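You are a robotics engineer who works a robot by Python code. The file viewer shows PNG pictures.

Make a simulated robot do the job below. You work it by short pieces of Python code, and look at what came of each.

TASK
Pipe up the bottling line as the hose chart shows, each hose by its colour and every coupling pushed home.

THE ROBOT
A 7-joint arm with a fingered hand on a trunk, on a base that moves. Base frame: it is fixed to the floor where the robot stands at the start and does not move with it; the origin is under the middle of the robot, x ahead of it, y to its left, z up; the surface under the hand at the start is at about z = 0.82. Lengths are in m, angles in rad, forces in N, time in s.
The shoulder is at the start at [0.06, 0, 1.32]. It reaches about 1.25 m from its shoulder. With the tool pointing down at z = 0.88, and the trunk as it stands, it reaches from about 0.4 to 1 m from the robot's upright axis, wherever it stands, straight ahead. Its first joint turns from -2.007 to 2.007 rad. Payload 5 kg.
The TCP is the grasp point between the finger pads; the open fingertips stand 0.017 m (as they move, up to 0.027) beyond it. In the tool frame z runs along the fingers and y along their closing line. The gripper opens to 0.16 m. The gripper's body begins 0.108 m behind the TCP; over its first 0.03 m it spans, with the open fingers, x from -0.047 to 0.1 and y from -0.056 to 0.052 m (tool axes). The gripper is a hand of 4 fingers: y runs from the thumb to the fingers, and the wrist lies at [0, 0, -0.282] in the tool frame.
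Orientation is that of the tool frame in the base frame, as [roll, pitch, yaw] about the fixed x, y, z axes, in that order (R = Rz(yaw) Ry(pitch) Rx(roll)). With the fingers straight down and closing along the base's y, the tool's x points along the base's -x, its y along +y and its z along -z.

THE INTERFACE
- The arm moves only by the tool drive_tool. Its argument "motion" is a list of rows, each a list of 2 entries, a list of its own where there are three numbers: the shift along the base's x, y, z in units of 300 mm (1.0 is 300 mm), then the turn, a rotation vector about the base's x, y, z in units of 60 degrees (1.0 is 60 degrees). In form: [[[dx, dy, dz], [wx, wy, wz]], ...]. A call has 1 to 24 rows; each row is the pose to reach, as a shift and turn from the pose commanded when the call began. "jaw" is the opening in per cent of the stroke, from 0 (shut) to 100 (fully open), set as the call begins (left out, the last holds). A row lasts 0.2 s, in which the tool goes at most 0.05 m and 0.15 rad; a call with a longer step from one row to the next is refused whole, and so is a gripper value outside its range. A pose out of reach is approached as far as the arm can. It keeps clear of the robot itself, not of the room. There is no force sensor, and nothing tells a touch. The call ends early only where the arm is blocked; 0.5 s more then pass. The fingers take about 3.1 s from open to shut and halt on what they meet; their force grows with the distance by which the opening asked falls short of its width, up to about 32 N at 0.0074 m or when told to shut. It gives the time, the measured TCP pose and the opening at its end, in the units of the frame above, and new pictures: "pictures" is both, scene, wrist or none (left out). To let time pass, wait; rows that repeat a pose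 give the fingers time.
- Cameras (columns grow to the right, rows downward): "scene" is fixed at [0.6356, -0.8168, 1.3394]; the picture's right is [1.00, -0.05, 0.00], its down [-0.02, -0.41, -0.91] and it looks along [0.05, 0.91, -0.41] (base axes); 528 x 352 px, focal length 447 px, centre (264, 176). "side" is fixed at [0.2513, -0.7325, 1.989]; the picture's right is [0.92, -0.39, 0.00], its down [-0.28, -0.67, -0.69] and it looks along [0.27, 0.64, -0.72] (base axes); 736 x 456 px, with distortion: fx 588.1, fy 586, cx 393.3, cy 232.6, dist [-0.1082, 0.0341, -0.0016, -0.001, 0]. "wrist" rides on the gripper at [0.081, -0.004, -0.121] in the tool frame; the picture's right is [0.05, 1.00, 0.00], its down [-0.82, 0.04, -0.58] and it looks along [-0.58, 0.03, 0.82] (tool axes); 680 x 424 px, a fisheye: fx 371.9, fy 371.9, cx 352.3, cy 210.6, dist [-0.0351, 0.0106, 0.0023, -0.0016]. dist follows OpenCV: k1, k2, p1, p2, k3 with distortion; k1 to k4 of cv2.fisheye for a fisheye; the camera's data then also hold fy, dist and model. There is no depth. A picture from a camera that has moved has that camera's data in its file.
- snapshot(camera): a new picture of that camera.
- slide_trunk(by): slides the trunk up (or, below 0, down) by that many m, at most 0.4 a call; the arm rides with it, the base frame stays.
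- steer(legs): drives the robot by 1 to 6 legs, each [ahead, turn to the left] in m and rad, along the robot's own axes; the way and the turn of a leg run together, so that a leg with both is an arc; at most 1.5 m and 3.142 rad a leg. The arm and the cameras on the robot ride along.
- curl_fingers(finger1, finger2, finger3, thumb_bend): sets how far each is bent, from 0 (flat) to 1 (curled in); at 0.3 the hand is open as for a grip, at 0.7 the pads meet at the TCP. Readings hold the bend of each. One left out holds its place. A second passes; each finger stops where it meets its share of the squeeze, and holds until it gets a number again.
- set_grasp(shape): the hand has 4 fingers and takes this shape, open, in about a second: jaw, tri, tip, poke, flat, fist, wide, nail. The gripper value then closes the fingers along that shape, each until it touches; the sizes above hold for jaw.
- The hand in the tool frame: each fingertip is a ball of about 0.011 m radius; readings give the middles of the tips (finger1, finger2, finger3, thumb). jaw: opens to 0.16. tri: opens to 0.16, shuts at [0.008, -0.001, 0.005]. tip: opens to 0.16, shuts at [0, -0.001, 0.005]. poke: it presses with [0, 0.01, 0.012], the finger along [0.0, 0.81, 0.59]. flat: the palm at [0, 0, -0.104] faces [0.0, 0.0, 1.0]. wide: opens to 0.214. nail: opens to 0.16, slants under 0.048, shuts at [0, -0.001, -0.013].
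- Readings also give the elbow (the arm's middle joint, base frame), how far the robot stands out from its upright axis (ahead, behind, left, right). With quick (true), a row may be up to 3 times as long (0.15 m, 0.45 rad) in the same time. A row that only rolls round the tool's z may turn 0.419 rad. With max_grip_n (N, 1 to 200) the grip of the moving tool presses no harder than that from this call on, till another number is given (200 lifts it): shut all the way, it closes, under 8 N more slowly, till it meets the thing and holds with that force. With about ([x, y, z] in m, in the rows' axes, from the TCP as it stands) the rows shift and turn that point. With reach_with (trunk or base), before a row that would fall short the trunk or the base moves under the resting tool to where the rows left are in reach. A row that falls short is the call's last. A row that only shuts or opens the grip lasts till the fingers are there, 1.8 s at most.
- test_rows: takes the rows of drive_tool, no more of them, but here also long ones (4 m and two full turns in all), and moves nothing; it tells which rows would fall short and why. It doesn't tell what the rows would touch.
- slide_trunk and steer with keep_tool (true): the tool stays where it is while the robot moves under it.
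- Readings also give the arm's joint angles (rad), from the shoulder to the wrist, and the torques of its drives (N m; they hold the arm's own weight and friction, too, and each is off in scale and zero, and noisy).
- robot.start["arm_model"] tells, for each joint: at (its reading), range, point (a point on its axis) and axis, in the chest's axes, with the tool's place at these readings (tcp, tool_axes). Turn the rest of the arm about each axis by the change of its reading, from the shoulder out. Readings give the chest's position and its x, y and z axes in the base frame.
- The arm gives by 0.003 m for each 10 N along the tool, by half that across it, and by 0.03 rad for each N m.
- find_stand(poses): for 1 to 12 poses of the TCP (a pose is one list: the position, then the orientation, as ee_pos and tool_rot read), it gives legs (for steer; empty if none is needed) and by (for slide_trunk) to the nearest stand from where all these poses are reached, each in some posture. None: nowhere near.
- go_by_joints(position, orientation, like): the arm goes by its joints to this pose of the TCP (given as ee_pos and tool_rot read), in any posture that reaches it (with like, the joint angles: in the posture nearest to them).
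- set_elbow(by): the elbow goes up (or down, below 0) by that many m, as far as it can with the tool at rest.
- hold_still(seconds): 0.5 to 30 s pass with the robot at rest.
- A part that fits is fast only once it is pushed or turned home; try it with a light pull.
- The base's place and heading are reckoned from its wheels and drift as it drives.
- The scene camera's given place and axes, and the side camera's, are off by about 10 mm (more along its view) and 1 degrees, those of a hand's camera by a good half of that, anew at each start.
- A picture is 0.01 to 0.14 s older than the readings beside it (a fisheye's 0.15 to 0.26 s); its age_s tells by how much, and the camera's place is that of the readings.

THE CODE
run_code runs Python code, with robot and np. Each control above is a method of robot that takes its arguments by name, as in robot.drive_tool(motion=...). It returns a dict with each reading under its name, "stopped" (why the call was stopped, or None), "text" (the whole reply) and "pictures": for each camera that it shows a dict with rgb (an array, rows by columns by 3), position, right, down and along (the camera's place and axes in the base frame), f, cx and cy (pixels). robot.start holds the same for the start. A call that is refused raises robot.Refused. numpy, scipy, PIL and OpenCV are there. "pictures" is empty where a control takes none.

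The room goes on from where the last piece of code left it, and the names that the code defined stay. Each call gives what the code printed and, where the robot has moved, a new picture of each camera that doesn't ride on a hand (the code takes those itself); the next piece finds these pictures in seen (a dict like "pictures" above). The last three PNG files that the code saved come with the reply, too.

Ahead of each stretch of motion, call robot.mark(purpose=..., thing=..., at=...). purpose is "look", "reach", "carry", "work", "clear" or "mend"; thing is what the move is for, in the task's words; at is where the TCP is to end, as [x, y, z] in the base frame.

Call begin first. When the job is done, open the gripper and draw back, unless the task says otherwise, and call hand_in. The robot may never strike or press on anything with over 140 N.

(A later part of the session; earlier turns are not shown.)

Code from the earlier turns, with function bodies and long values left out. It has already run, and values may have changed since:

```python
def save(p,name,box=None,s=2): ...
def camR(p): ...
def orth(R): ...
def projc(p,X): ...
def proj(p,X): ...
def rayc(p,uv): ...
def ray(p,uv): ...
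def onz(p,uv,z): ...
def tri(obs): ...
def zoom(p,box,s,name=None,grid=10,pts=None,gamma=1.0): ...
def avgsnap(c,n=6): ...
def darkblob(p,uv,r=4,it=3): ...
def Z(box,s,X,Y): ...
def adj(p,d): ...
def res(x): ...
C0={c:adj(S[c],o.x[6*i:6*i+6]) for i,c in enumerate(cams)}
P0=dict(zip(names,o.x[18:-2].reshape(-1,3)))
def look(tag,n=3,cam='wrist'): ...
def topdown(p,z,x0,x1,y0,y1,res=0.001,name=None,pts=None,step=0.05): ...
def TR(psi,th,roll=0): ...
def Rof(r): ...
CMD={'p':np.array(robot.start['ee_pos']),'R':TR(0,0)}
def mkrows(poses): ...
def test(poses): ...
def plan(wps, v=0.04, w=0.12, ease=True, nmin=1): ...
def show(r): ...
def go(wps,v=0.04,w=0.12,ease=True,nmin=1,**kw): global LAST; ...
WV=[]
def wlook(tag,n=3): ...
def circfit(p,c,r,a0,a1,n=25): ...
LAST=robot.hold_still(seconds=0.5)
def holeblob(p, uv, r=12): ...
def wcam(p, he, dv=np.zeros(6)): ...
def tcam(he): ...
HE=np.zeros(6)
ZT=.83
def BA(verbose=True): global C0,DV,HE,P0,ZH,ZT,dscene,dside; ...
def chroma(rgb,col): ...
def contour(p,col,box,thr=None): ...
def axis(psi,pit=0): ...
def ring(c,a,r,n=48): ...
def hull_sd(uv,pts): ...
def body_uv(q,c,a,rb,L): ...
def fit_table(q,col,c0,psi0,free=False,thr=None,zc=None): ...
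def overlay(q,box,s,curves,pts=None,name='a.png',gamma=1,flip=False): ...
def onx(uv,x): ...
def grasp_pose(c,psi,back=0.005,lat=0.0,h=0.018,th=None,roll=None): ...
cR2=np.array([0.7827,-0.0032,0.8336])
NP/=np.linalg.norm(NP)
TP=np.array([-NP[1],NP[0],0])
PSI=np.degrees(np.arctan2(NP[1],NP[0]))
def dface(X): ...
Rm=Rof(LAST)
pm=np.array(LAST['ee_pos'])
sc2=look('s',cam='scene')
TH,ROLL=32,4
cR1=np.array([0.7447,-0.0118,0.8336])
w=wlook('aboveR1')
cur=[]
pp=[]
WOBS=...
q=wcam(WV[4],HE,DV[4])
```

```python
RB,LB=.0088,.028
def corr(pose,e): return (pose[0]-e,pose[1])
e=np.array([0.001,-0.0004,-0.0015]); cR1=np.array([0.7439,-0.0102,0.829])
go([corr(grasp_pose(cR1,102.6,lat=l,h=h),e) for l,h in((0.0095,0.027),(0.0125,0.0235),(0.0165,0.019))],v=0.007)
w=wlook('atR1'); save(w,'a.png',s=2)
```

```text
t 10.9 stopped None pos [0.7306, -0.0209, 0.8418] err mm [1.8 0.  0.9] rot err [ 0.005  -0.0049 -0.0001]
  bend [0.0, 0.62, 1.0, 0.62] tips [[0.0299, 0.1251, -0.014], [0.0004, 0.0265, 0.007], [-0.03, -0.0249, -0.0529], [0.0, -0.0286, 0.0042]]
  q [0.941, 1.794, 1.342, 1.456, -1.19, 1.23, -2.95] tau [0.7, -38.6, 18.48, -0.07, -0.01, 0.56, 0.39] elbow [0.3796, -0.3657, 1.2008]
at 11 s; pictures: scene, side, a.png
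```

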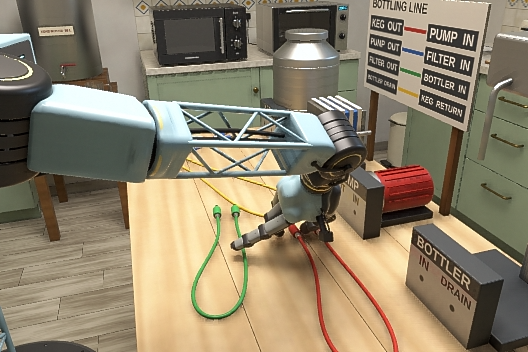

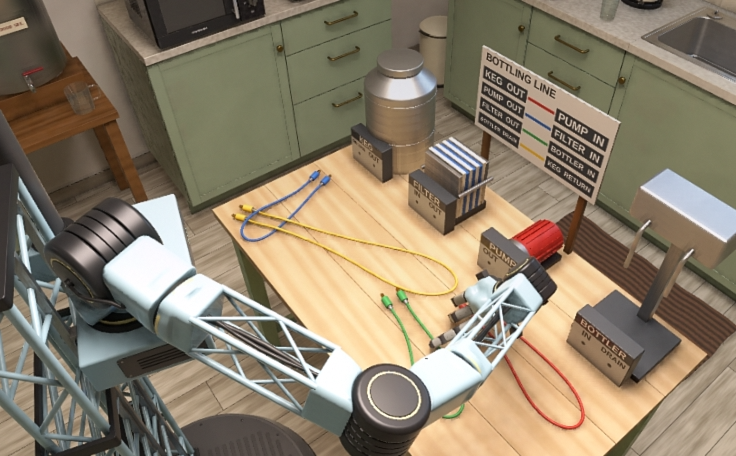

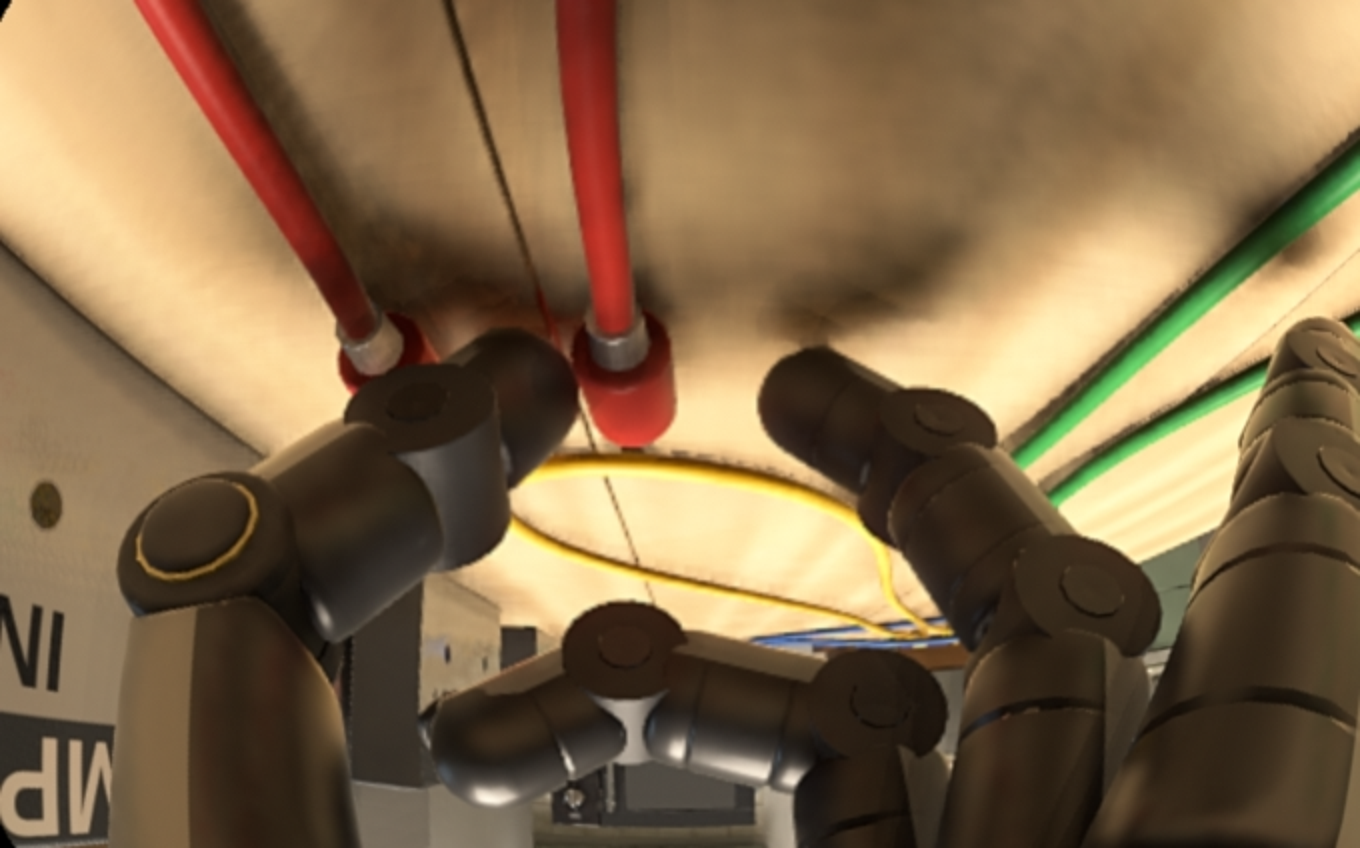

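```python
q=wcam(w,HE); cur=[]
c,a,rb,L,psi,e_,pts=fit_table(q,'red',cR1+np.array([-0.008,-0.002,0]),102,True); print(c,psi,rb,L,e_)
cur.append(body_uv(q,c,a,rb,L))
for i in range(4):
    T=q['tcp']+q['Rtool']@w['tips'][i]; d=T-c; print(i,T,'along',round(d@a,4),'lat',round(d@np.array([-a[1],a[0],0]),4),'h',round(T[2]-ZT,4))
overlay(q,(220,120,460,260),6,cur,pts,'a.png',gamma=.7)
zoom(look('s',cam='scene'),(200,180,360,280),8,'b.png',gamma=.8)
```

```text
[ 0.7367 -0.0098  0.8291] 104.5588140888323 0.008674195042017215 0.030563758052514916 0.3045036185159802
0 [ 0.6155 -0.0809  0.8456] along -0.0384 lat 0.1352 h 0.0253
1 [ 0.7036 -0.0243  0.8374] along -0.0058 lat 0.0357 h 0.017
2 [ 0.7591 -0.0183  0.9009] along -0.0139 lat -0.0195 h 0.0806
3 [ 0.7577 -0.0135  0.8365] along -0.0089 lat -0.0194 h 0.0161
at 11 s; pictures: a.png, b.png
```

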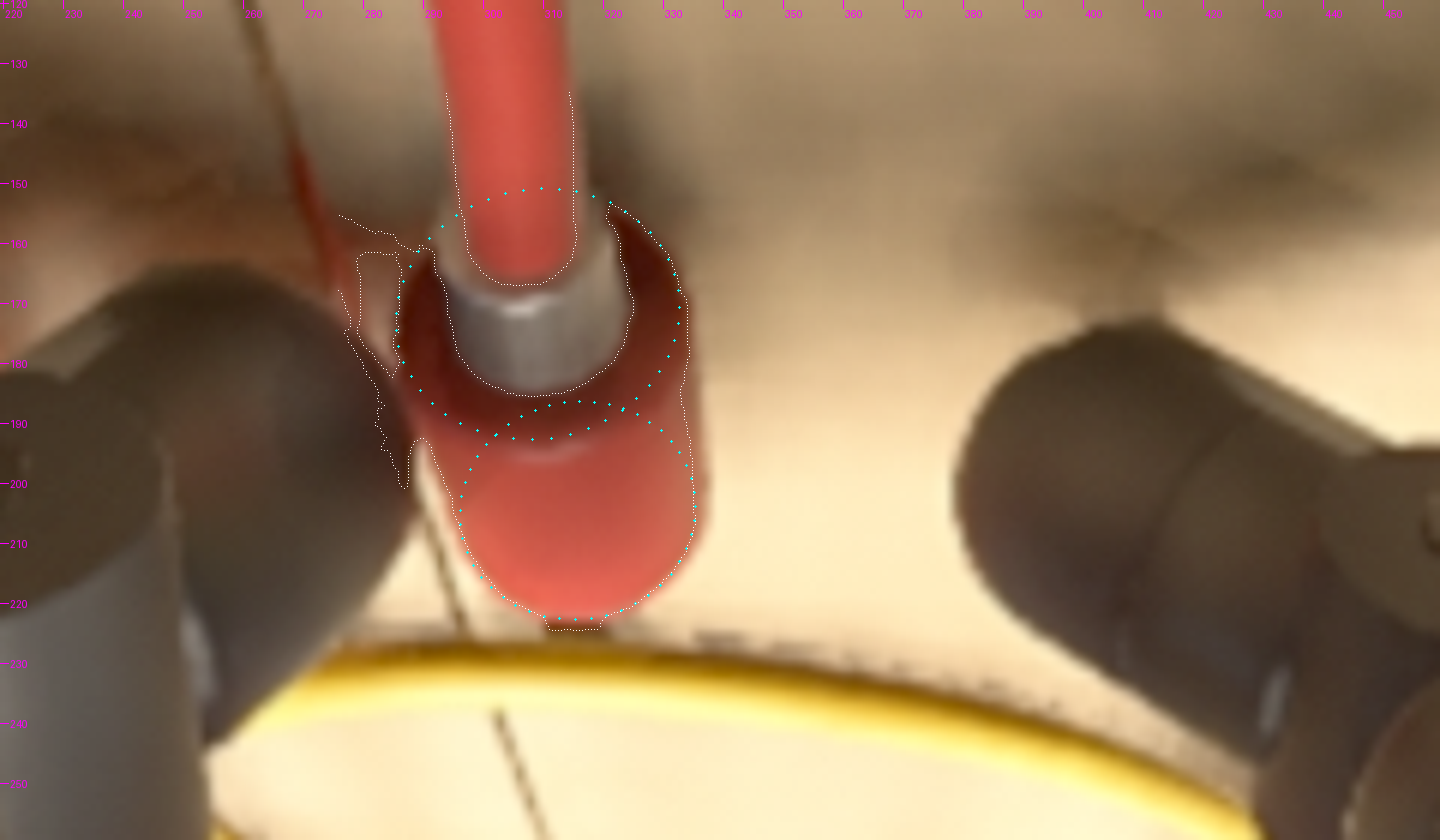

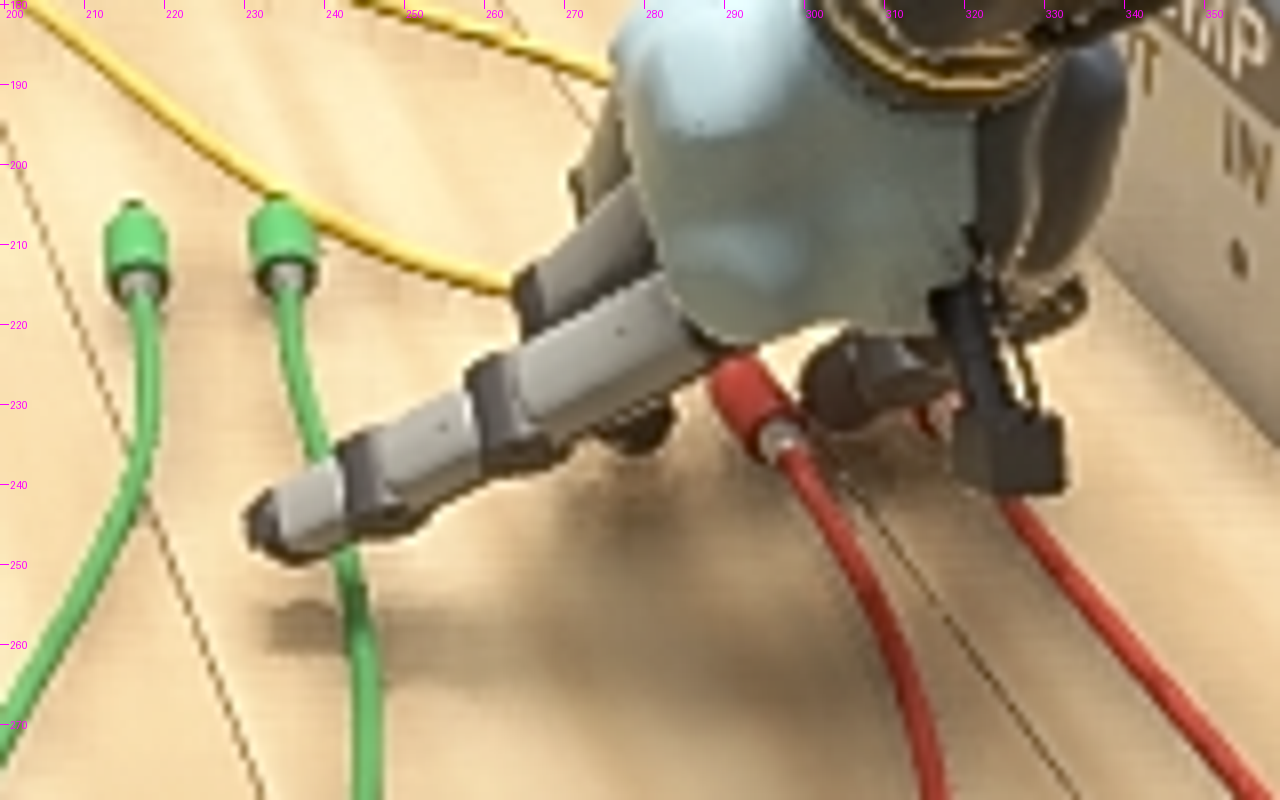

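```python
a=axis(103.5); l=np.array([-a[1],a[0],0])
go([(CMD['p']+0.002*a+0.003*l+[0,0,-0.0028],TR(103,TH,ROLL))],v=0.005)
LAST=robot.curl_fingers(finger2=0.85,thumb_bend=0.85); show(LAST)
w=wlook('gripR1'); zoom(w,(160,100,520,330),4,'a.png',gamma=.7)
```

```text
t 11.6 stopped None pos [0.7283, -0.0214, 0.8408] err mm [ 2.9 -1.7  2.7] rot err [ 0.0018 -0.0149 -0.0049]
  bend [0.0, 0.62, 1.0, 0.62] tips [[0.0299, 0.1251, -0.014], [0.0004, 0.0265, 0.007], [-0.03, -0.0249, -0.0529], [0.0, -0.0303, 0.0042]]
  q [0.946, 1.792, 1.339, 1.468, -1.197, 1.22, -2.95] tau [-1.33, -32.68, 11.61, 0.95, -0.06, 1.7, 0.53] elbow [0.3808, -0.3715, 1.2026]
t 12.6 stopped None pos [0.7283, -0.0199, 0.8418] err mm [ 2.9 -0.2  3.7] rot err [ 0.0017 -0.0141 -0.0033]
  bend [0.0, 0.72, 1.0, 0.66] tips [[0.0299, 0.1251, -0.014], [-0.0001, 0.0094, 0.0013], [-0.03, -0.0249, -0.0529], [0.0005, -0.0216, 0.0045]]
  q [0.944, 1.792, 1.339, 1.466, -1.196, 1.223, -2.951] tau [-1.25, -33.29, 11.17, -0.59, -0.23, 1.86, 0.45] elbow [0.3778, -0.3693, 1.2009]
at 13 s; pictures: scene, side, a.png
```

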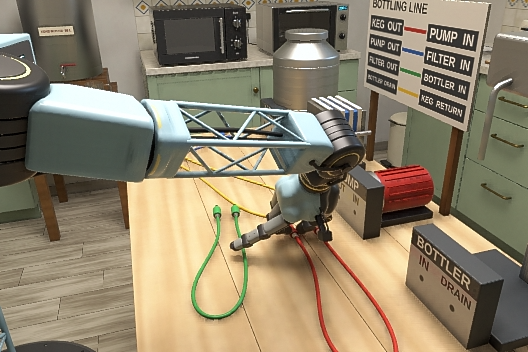

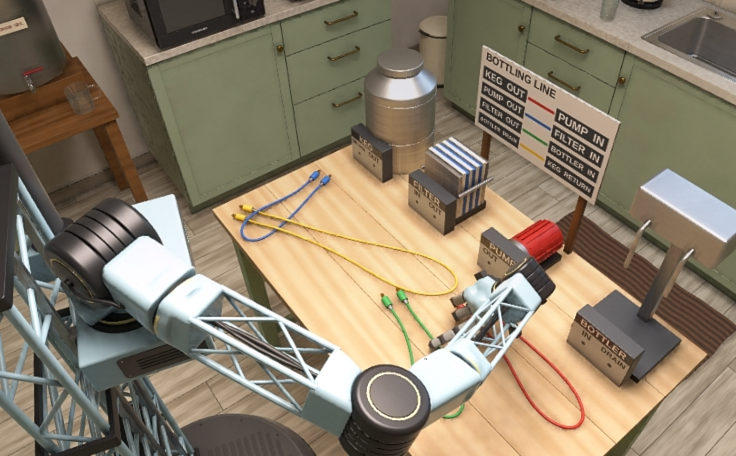

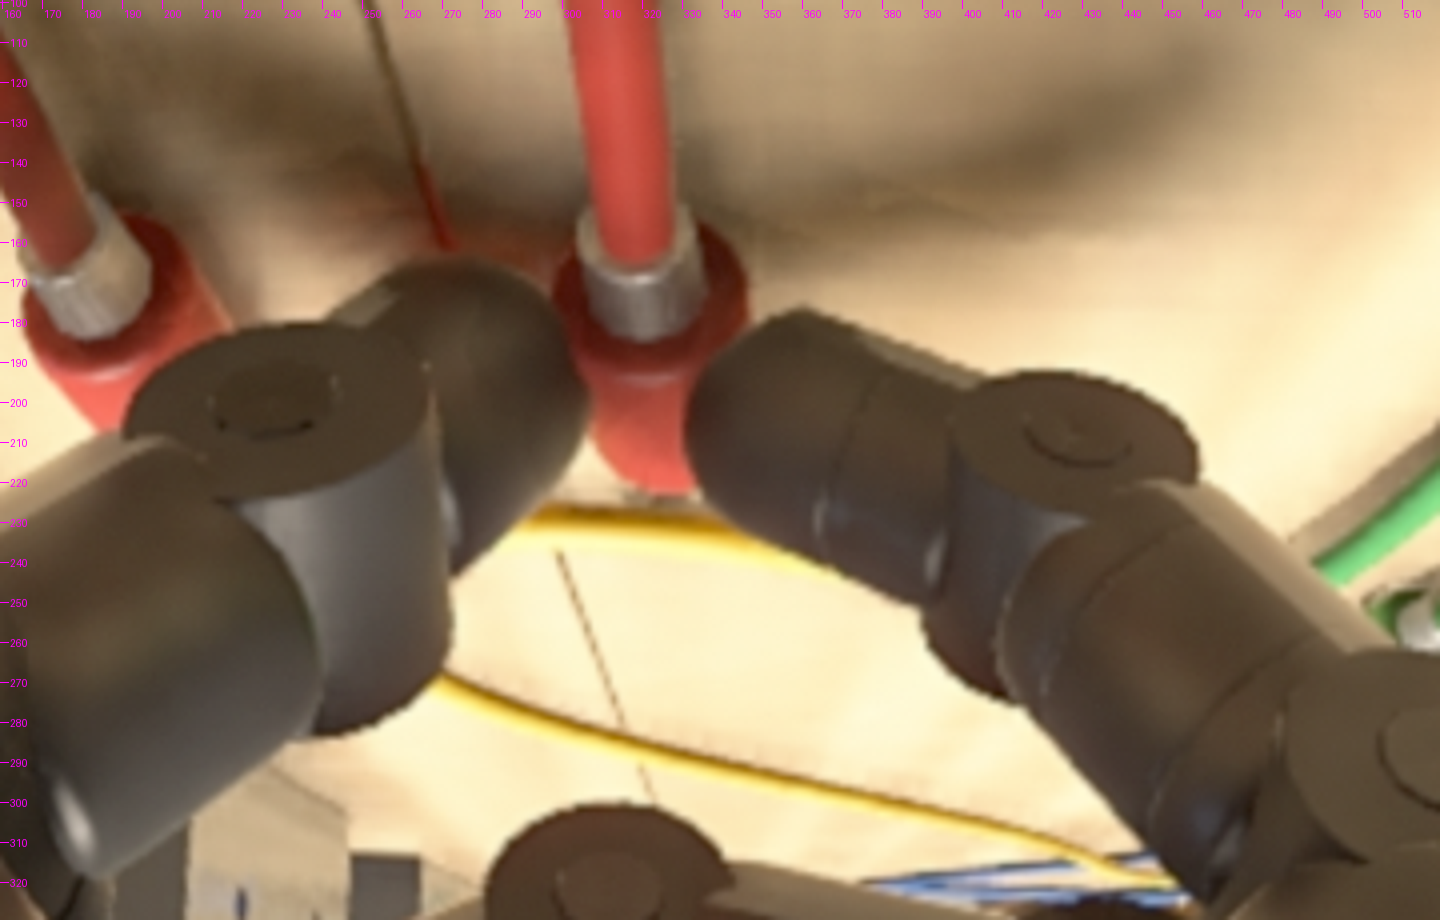

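```python
robot.mark(purpose='mend',thing='red hose coupling',at=[0.734,-0.018,0.839])
LAST=robot.curl_fingers(finger2=0.61,thumb_bend=0.655); show(LAST)
w=wlook('reopenR1'); q=wcam(w,HE)
def report(w,col,c0,psi0,name='a.png'):
    q=wcam(w,HE); c,a,rb,L,psi,e_,pts=fit_table(q,col,c0,psi0,True); print('plug',c,round(psi,1),round(rb,4),round(L,4),round(e_,2),'tool',q['Rtool'].T@(c-q['tcp']))
    for i in (1,3,0):
        T=q['tcp']+q['Rtool']@w['tips'][i]; d=T-c; print(i,'along',round(d@a,4),'lat',round(d@np.array([-a[1],a[0],0]),4),'h',round(T[2]-ZT,4))
    overlay(q,(160,70,520,300),4,[body_uv(q,c,a,rb,L)],pts,name,gamma=.7); return c,psi,q
c,psi,q=report(w,'red',np.array([0.733,-0.0105,0.829]),103)
```

```text
t 13.9 stopped None pos [0.7295, -0.0212, 0.8438] err mm [ 4.1 -1.5  5.7] rot err [ 0.004  -0.0154 -0.0014]
  bend [0.0, 0.62, 1.0, 0.69] tips [[0.0299, 0.1251, -0.014], [-0.0006, 0.0289, 0.0021], [-0.03, -0.0249, -0.0529], [-0.0003, -0.0203, 0.0074]]
  q [0.944, 1.791, 1.34, 1.466, -1.196, 1.223, -2.951] tau [-2.62, -31.2, 8.04, 0.91, -0.38, 2.35, 0.51] elbow [0.3788, -0.3674, 1.2037]
plug [ 0.7306 -0.0106  0.829 ] 113.0 0.0087 0.0407 0.3 tool [-0.0011 -0.0044  0.018 ]
1 along -0.0028 lat 0.0336 h 0.0236
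3 along -0.0091 lat -0.0149 h 0.0164
0 along -0.0192 lat 0.1344 h 0.0263
at 14 s; pictures: scene, side, a.png
```

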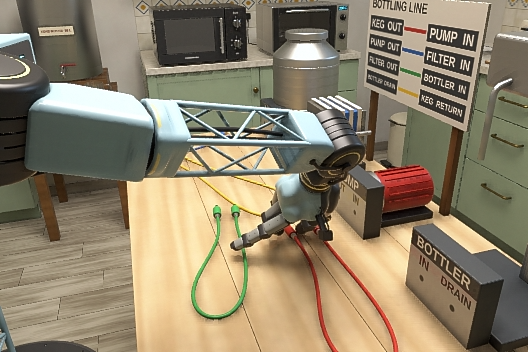

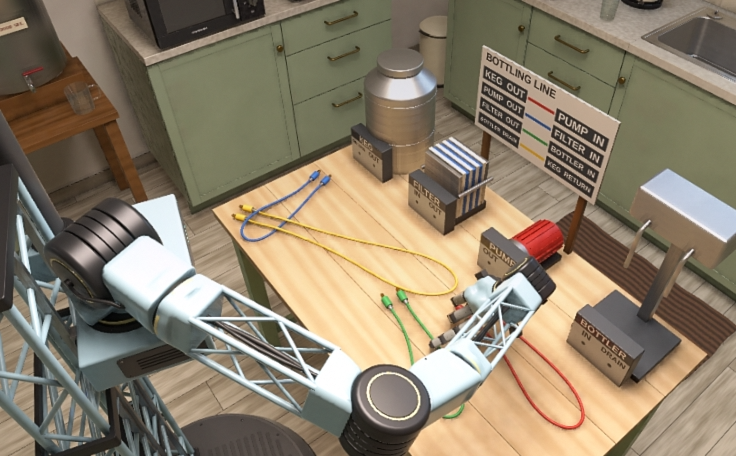

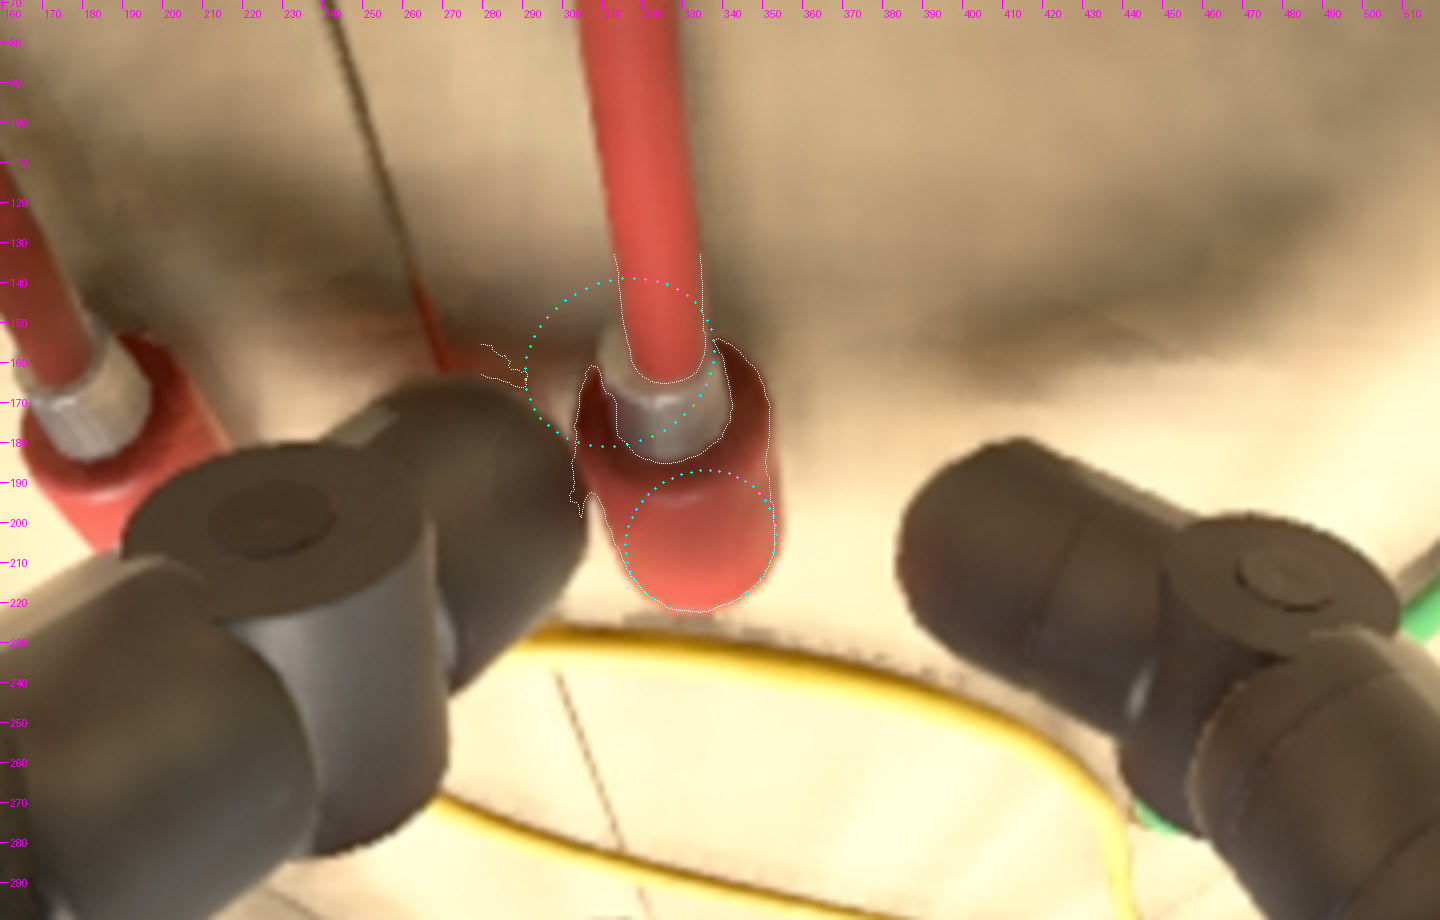

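```python
a=axis(103.5); l=np.array([-a[1],a[0],0])
p=CMD['p']-0.010*l+0.001*a; p[2]=0.8412
go([(p,TR(103.5,31,0.5))],v=0.005)
w=wlook('levelR1')
def chroma(rgb,col):
    f=rgb.astype(float)+3; R,G,B=f[...,0],f[...,1],f[...,2]
    if col=='red': return (R-G)/(R+G),0.36
    if col=='green': return (G-R)/(R+G),0.12
    if col=='blue': return (B-R)/(R+B),0.08
    if col=='yellow': return (G-B)/(G+B),0.36
def report(w,col,c0,psi0,name='a.png',free=False):
    q=wcam(w,HE); c,a,rb,L,psi,e_,pts=fit_table(q,col,c0,psi0,free); print('plug',c,round(psi,1),round(rb,4),round(L,4),round(e_,2),'tool',q['Rtool'].T@(c-q['tcp']))
    for i in (1,3,0):
        T=q['tcp']+q['Rtool']@w['tips'][i]; d=T-c; print(i,'along',round(d@a,4),'lat',round(d@np.array([-a[1],a[0],0]),4),'h',round(T[2]-ZT,4))
    overlay(q,(160,70,520,300),4,[body_uv(q,c,a,rb,L)],pts,name,gamma=.7); return c,psi,q
c,psi,q=report(w,'red',np.array([0.731,-0.0105,0.829]),105)
```

```text
t 15.2 stopped None pos [0.7365, -0.0178, 0.8396] err mm [ 1.6 -1.5 -1.6] rot err [-0.0046 -0.0025 -0.0014]
  bend [0.0, 0.62, 1.0, 0.62] tips [[0.0299, 0.1251, -0.014], [0.0005, 0.0294, 0.0034], [-0.03, -0.0249, -0.0529], [0.0005, -0.0277, 0.0043]]
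  q [0.949, 1.794, 1.346, 1.487, -1.236, 1.192, -2.955] tau [-0.55, -41.05, 22.04, 0.44, 0.64, -0.3, 0.16] elbow [0.3783, -0.3683, 1.198]
plug [ 0.7274 -0.0115  0.8292] 108.0 0.0088 0.028 0.37 tool [-0.0013  0.0071  0.0133]
1 along -0.0048 lat 0.0227 h 0.0166
3 along -0.0089 lat -0.0343 h 0.0154
0 along -0.0311 lat 0.1208 h 0.0172
at 15 s; pictures: scene, side, a.png
```

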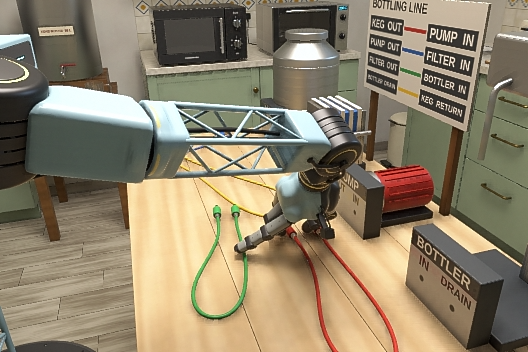

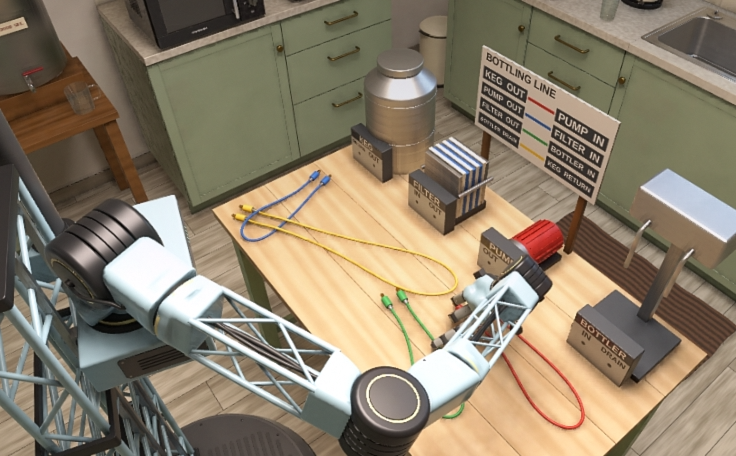

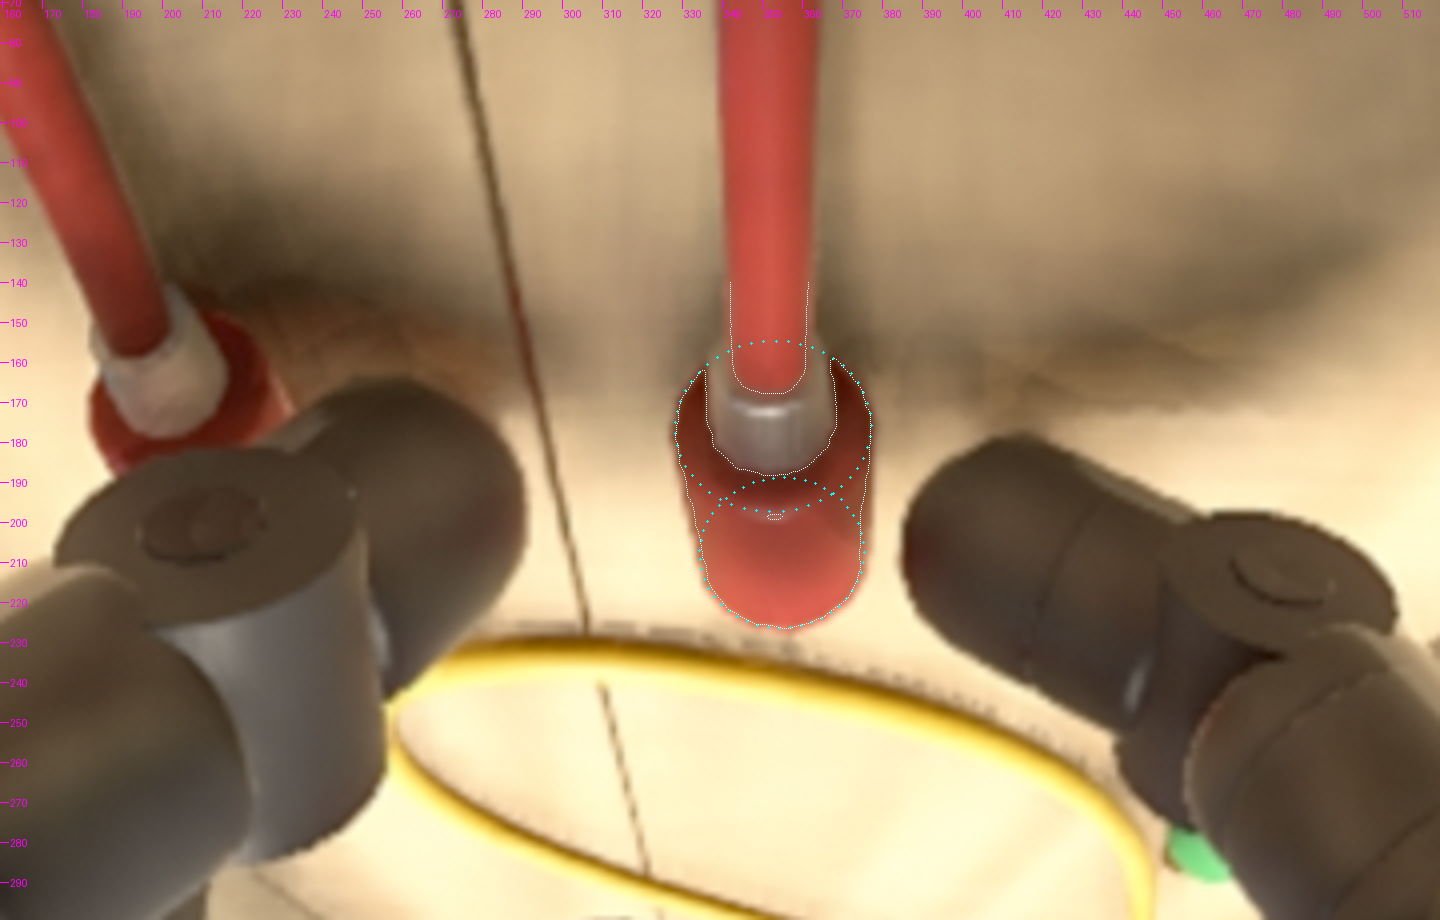

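```python
a=axis(107); l=np.array([-a[1],a[0],0])
p=CMD['p']+0.004*l+0.0015*a; p[2]=0.8397
go([(p,TR(107,31,0.3))],v=0.005)
w=wlook('lowR1')
c,psi,q=report(w,'red',c,108)
```

```text
t 15.9 stopped None pos [0.7319, -0.0187, 0.8394] err mm [ 1.3 -2.6 -0.3] rot err [-0.0015 -0.0091 -0.0037]
  bend [0.0, 0.62, 1.0, 0.62] tips [[0.0299, 0.1251, -0.014], [0.0005, 0.0294, 0.0034], [-0.03, -0.0249, -0.0529], [0.0007, -0.0291, 0.0037]]
  q [0.948, 1.817, 1.374, 1.478, -1.258, 1.241, -3.007] tau [-2.55, -38.47, 18.58, 2.13, 0.49, 0.39, 0.34] elbow [0.378, -0.3679, 1.1914]
plug [ 0.7253 -0.0126  0.8292] 108.6 0.0088 0.028 0.44 tool [-0.0015  0.0048  0.0132]
1 along -0.0059 lat 0.0249 h 0.0162
3 along -0.0078 lat -0.0336 h 0.0159
0 along -0.0371 lat 0.1216 h 0.0159
at 16 s; pictures: scene, side, a.png
```

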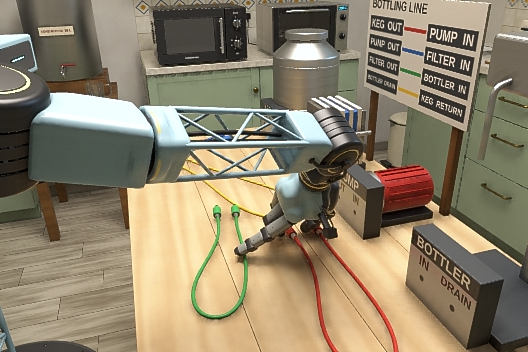

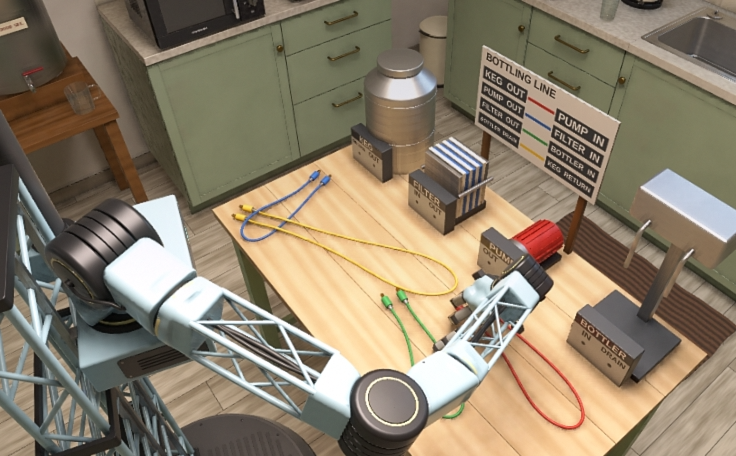

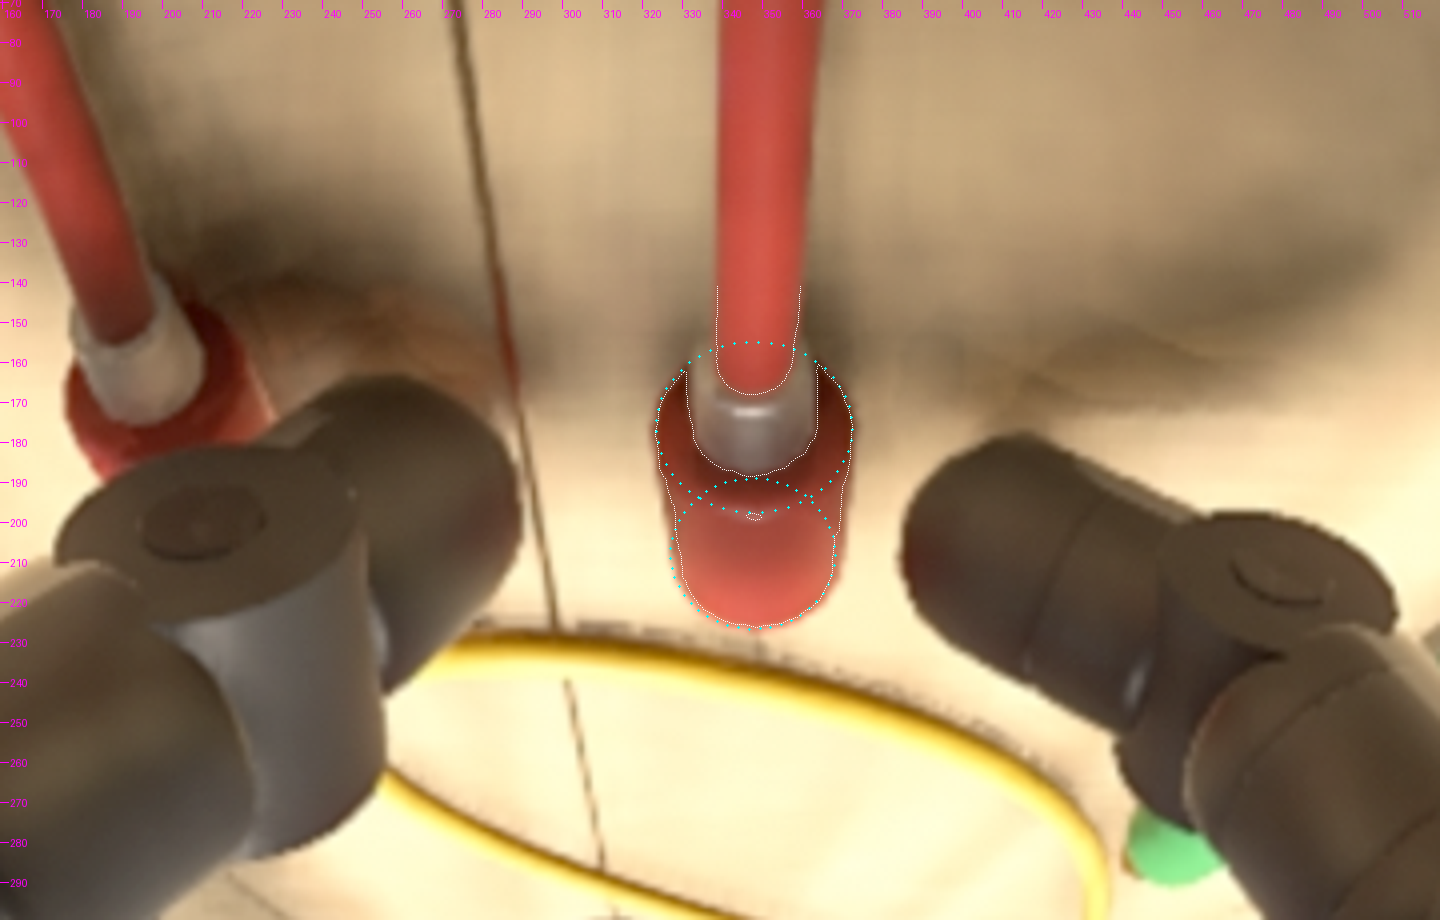

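```python
LAST=robot.curl_fingers(finger2=0.635,thumb_bend=0.9); show(LAST)
w=wlook('gripR1b')
c,psi,q=report(w,'red',c,108)
```

```text
t 17.2 stopped None pos [0.7311, -0.0159, 0.8417] err mm [0.5 0.2 2. ] rot err [-0.0038  0.002   0.002 ]
  bend [0.0, 0.59, 1.0, 0.8] tips [[0.0299, 0.1251, -0.014], [-0.0007, 0.0309, 0.0084], [-0.03, -0.0249, -0.0529], [-0.0005, 0.003, -0.0071]]
  q [0.941, 1.815, 1.374, 1.471, -1.251, 1.25, -3.005] tau [-0.99, -36.2, 16.36, 0.14, 0.19, 0.81, 0.18] elbow [0.3807, -0.3649, 1.1933]
plug [ 0.7244 -0.0101  0.8292] 112.6 0.0088 0.028 1.11 tool [-0.0012  0.0047  0.0154]
1 along -0.0015 lat 0.0264 h 0.0148
3 along -0.0123 lat -0.0007 h 0.0278
0 along -0.03 lat 0.1238 h 0.019
at 17 s; pictures: scene, side, a.png
```

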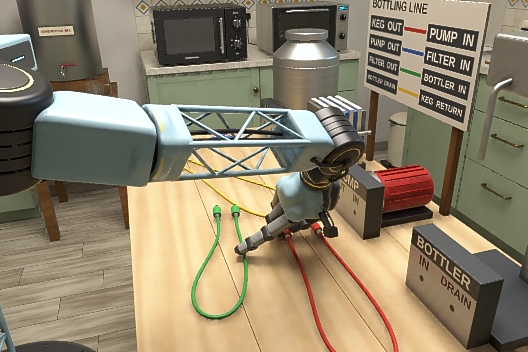

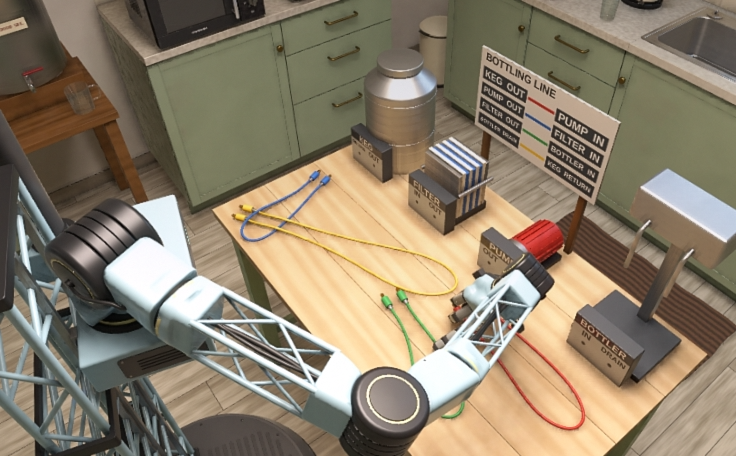

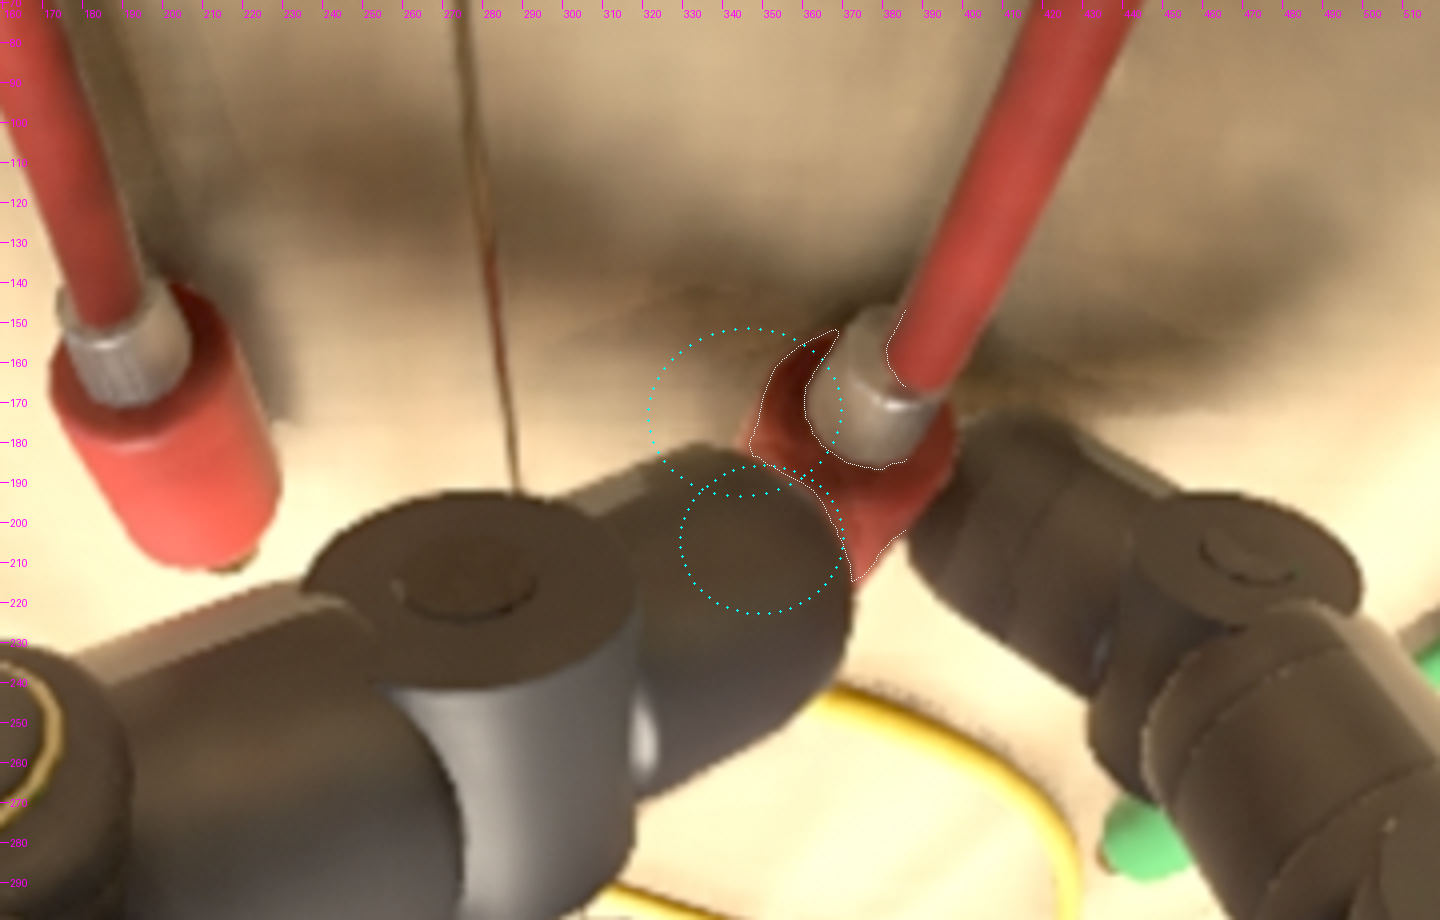

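```python
LAST=robot.curl_fingers(finger2=0.60,thumb_bend=0.61); show(LAST)
w=wlook('reopenR1b')
c,psi,q=report(w,'red',c+np.array([-0.004,-0.001,0]),98)
```

```text
t 18.5 stopped None pos [0.7295, -0.0184, 0.8384] err mm [-1.1 -2.3 -1.3] rot err [-0.0057  0.0014  0.002 ]
  bend [0.0, 0.59, 1.0, 0.5] tips [[0.0299, 0.1251, -0.014], [-0.0002, 0.0319, 0.0055], [-0.03, -0.0249, -0.0529], [-0.0001, -0.0458, 0.0012]]
  q [0.942, 1.817, 1.372, 1.473, -1.255, 1.246, -3.005] tau [-1.92, -40.08, 21.52, 0.22, 0.37, -0.42, 0.29] elbow [0.3749, -0.3643, 1.1896]
plug [ 0.7176 -0.0141  0.8292] 103.8 0.0088 0.028 0.4 tool [-0.0016  0.0107  0.0118]
1 along -0.0056 lat 0.0209 h 0.0137
3 along -0.0034 lat -0.0568 h 0.0168
0 along -0.0468 lat 0.1119 h 0.0156
at 18 s; pictures: scene, side, a.png
```

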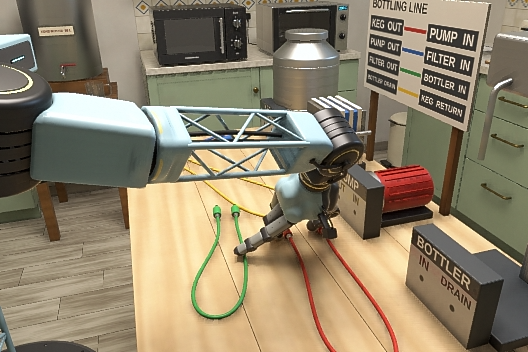

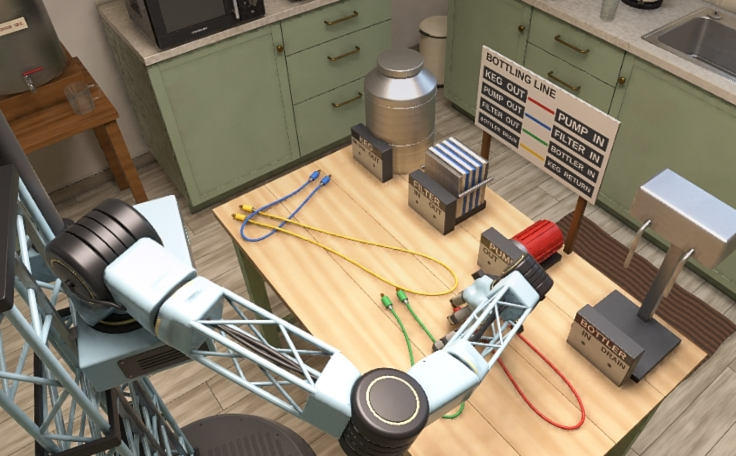

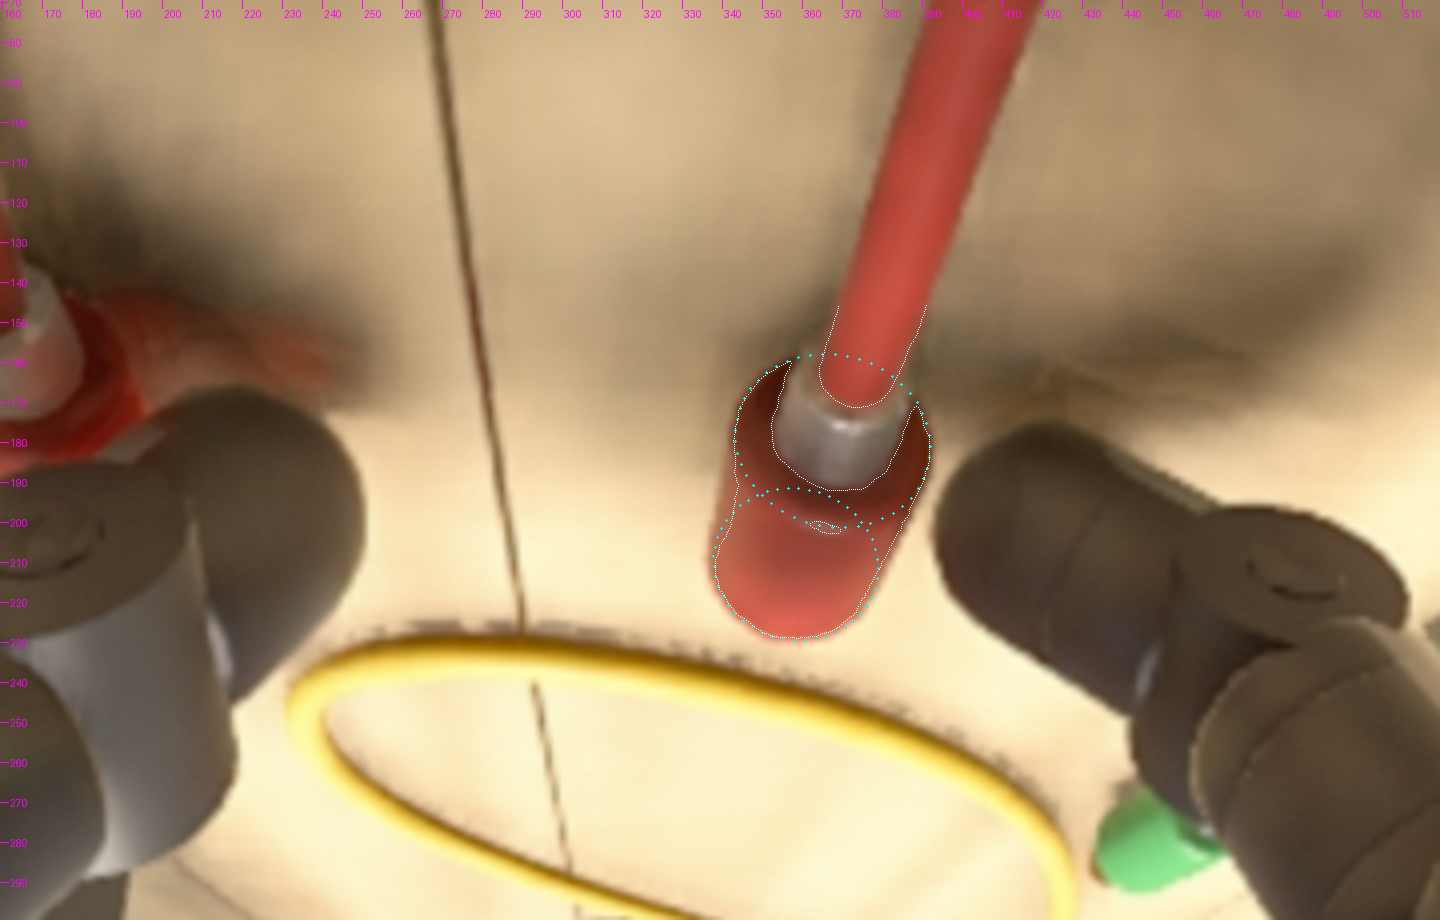

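```python
a=axis(104); l=np.array([-a[1],a[0],0])
p=CMD['p']+0.010*l+0.001*a; p[2]=0.8405
go([(p,TR(104,31,0.3))],v=0.005)
w=wlook('centreR1')
c,psi,q=report(w,'red',c,104)
```

```text
t 19.8 stopped None pos [0.7218, -0.0177, 0.8392] err mm [ 1.1 -0.2 -1.3] rot err [ 0.0036 -0.0022  0.0018]
  bend [0.0, 0.6, 1.0, 0.51] tips [[0.0299, 0.1251, -0.014], [-0.0004, 0.031, 0.0071], [-0.03, -0.0249, -0.0529], [0.0001, -0.0447, 0.0022]]
  q [0.979, 1.817, 1.36, 1.525, -1.264, 1.208, -2.95] tau [-0.48, -39.74, 21.64, 0.69, 0.35, -0.2, 0.15] elbow [0.3635, -0.3735, 1.1904]
plug [ 0.7212 -0.0145  0.8292] 95.2 0.0088 0.028 0.39 tool [ 0.0024 -0.0005  0.0109]
1 along -0.0045 lat 0.0312 h 0.0136
3 along 0.0043 lat -0.0441 h 0.0173
0 along -0.0554 lat 0.1185 h 0.0163
at 20 s; pictures: scene, side, a.png
```

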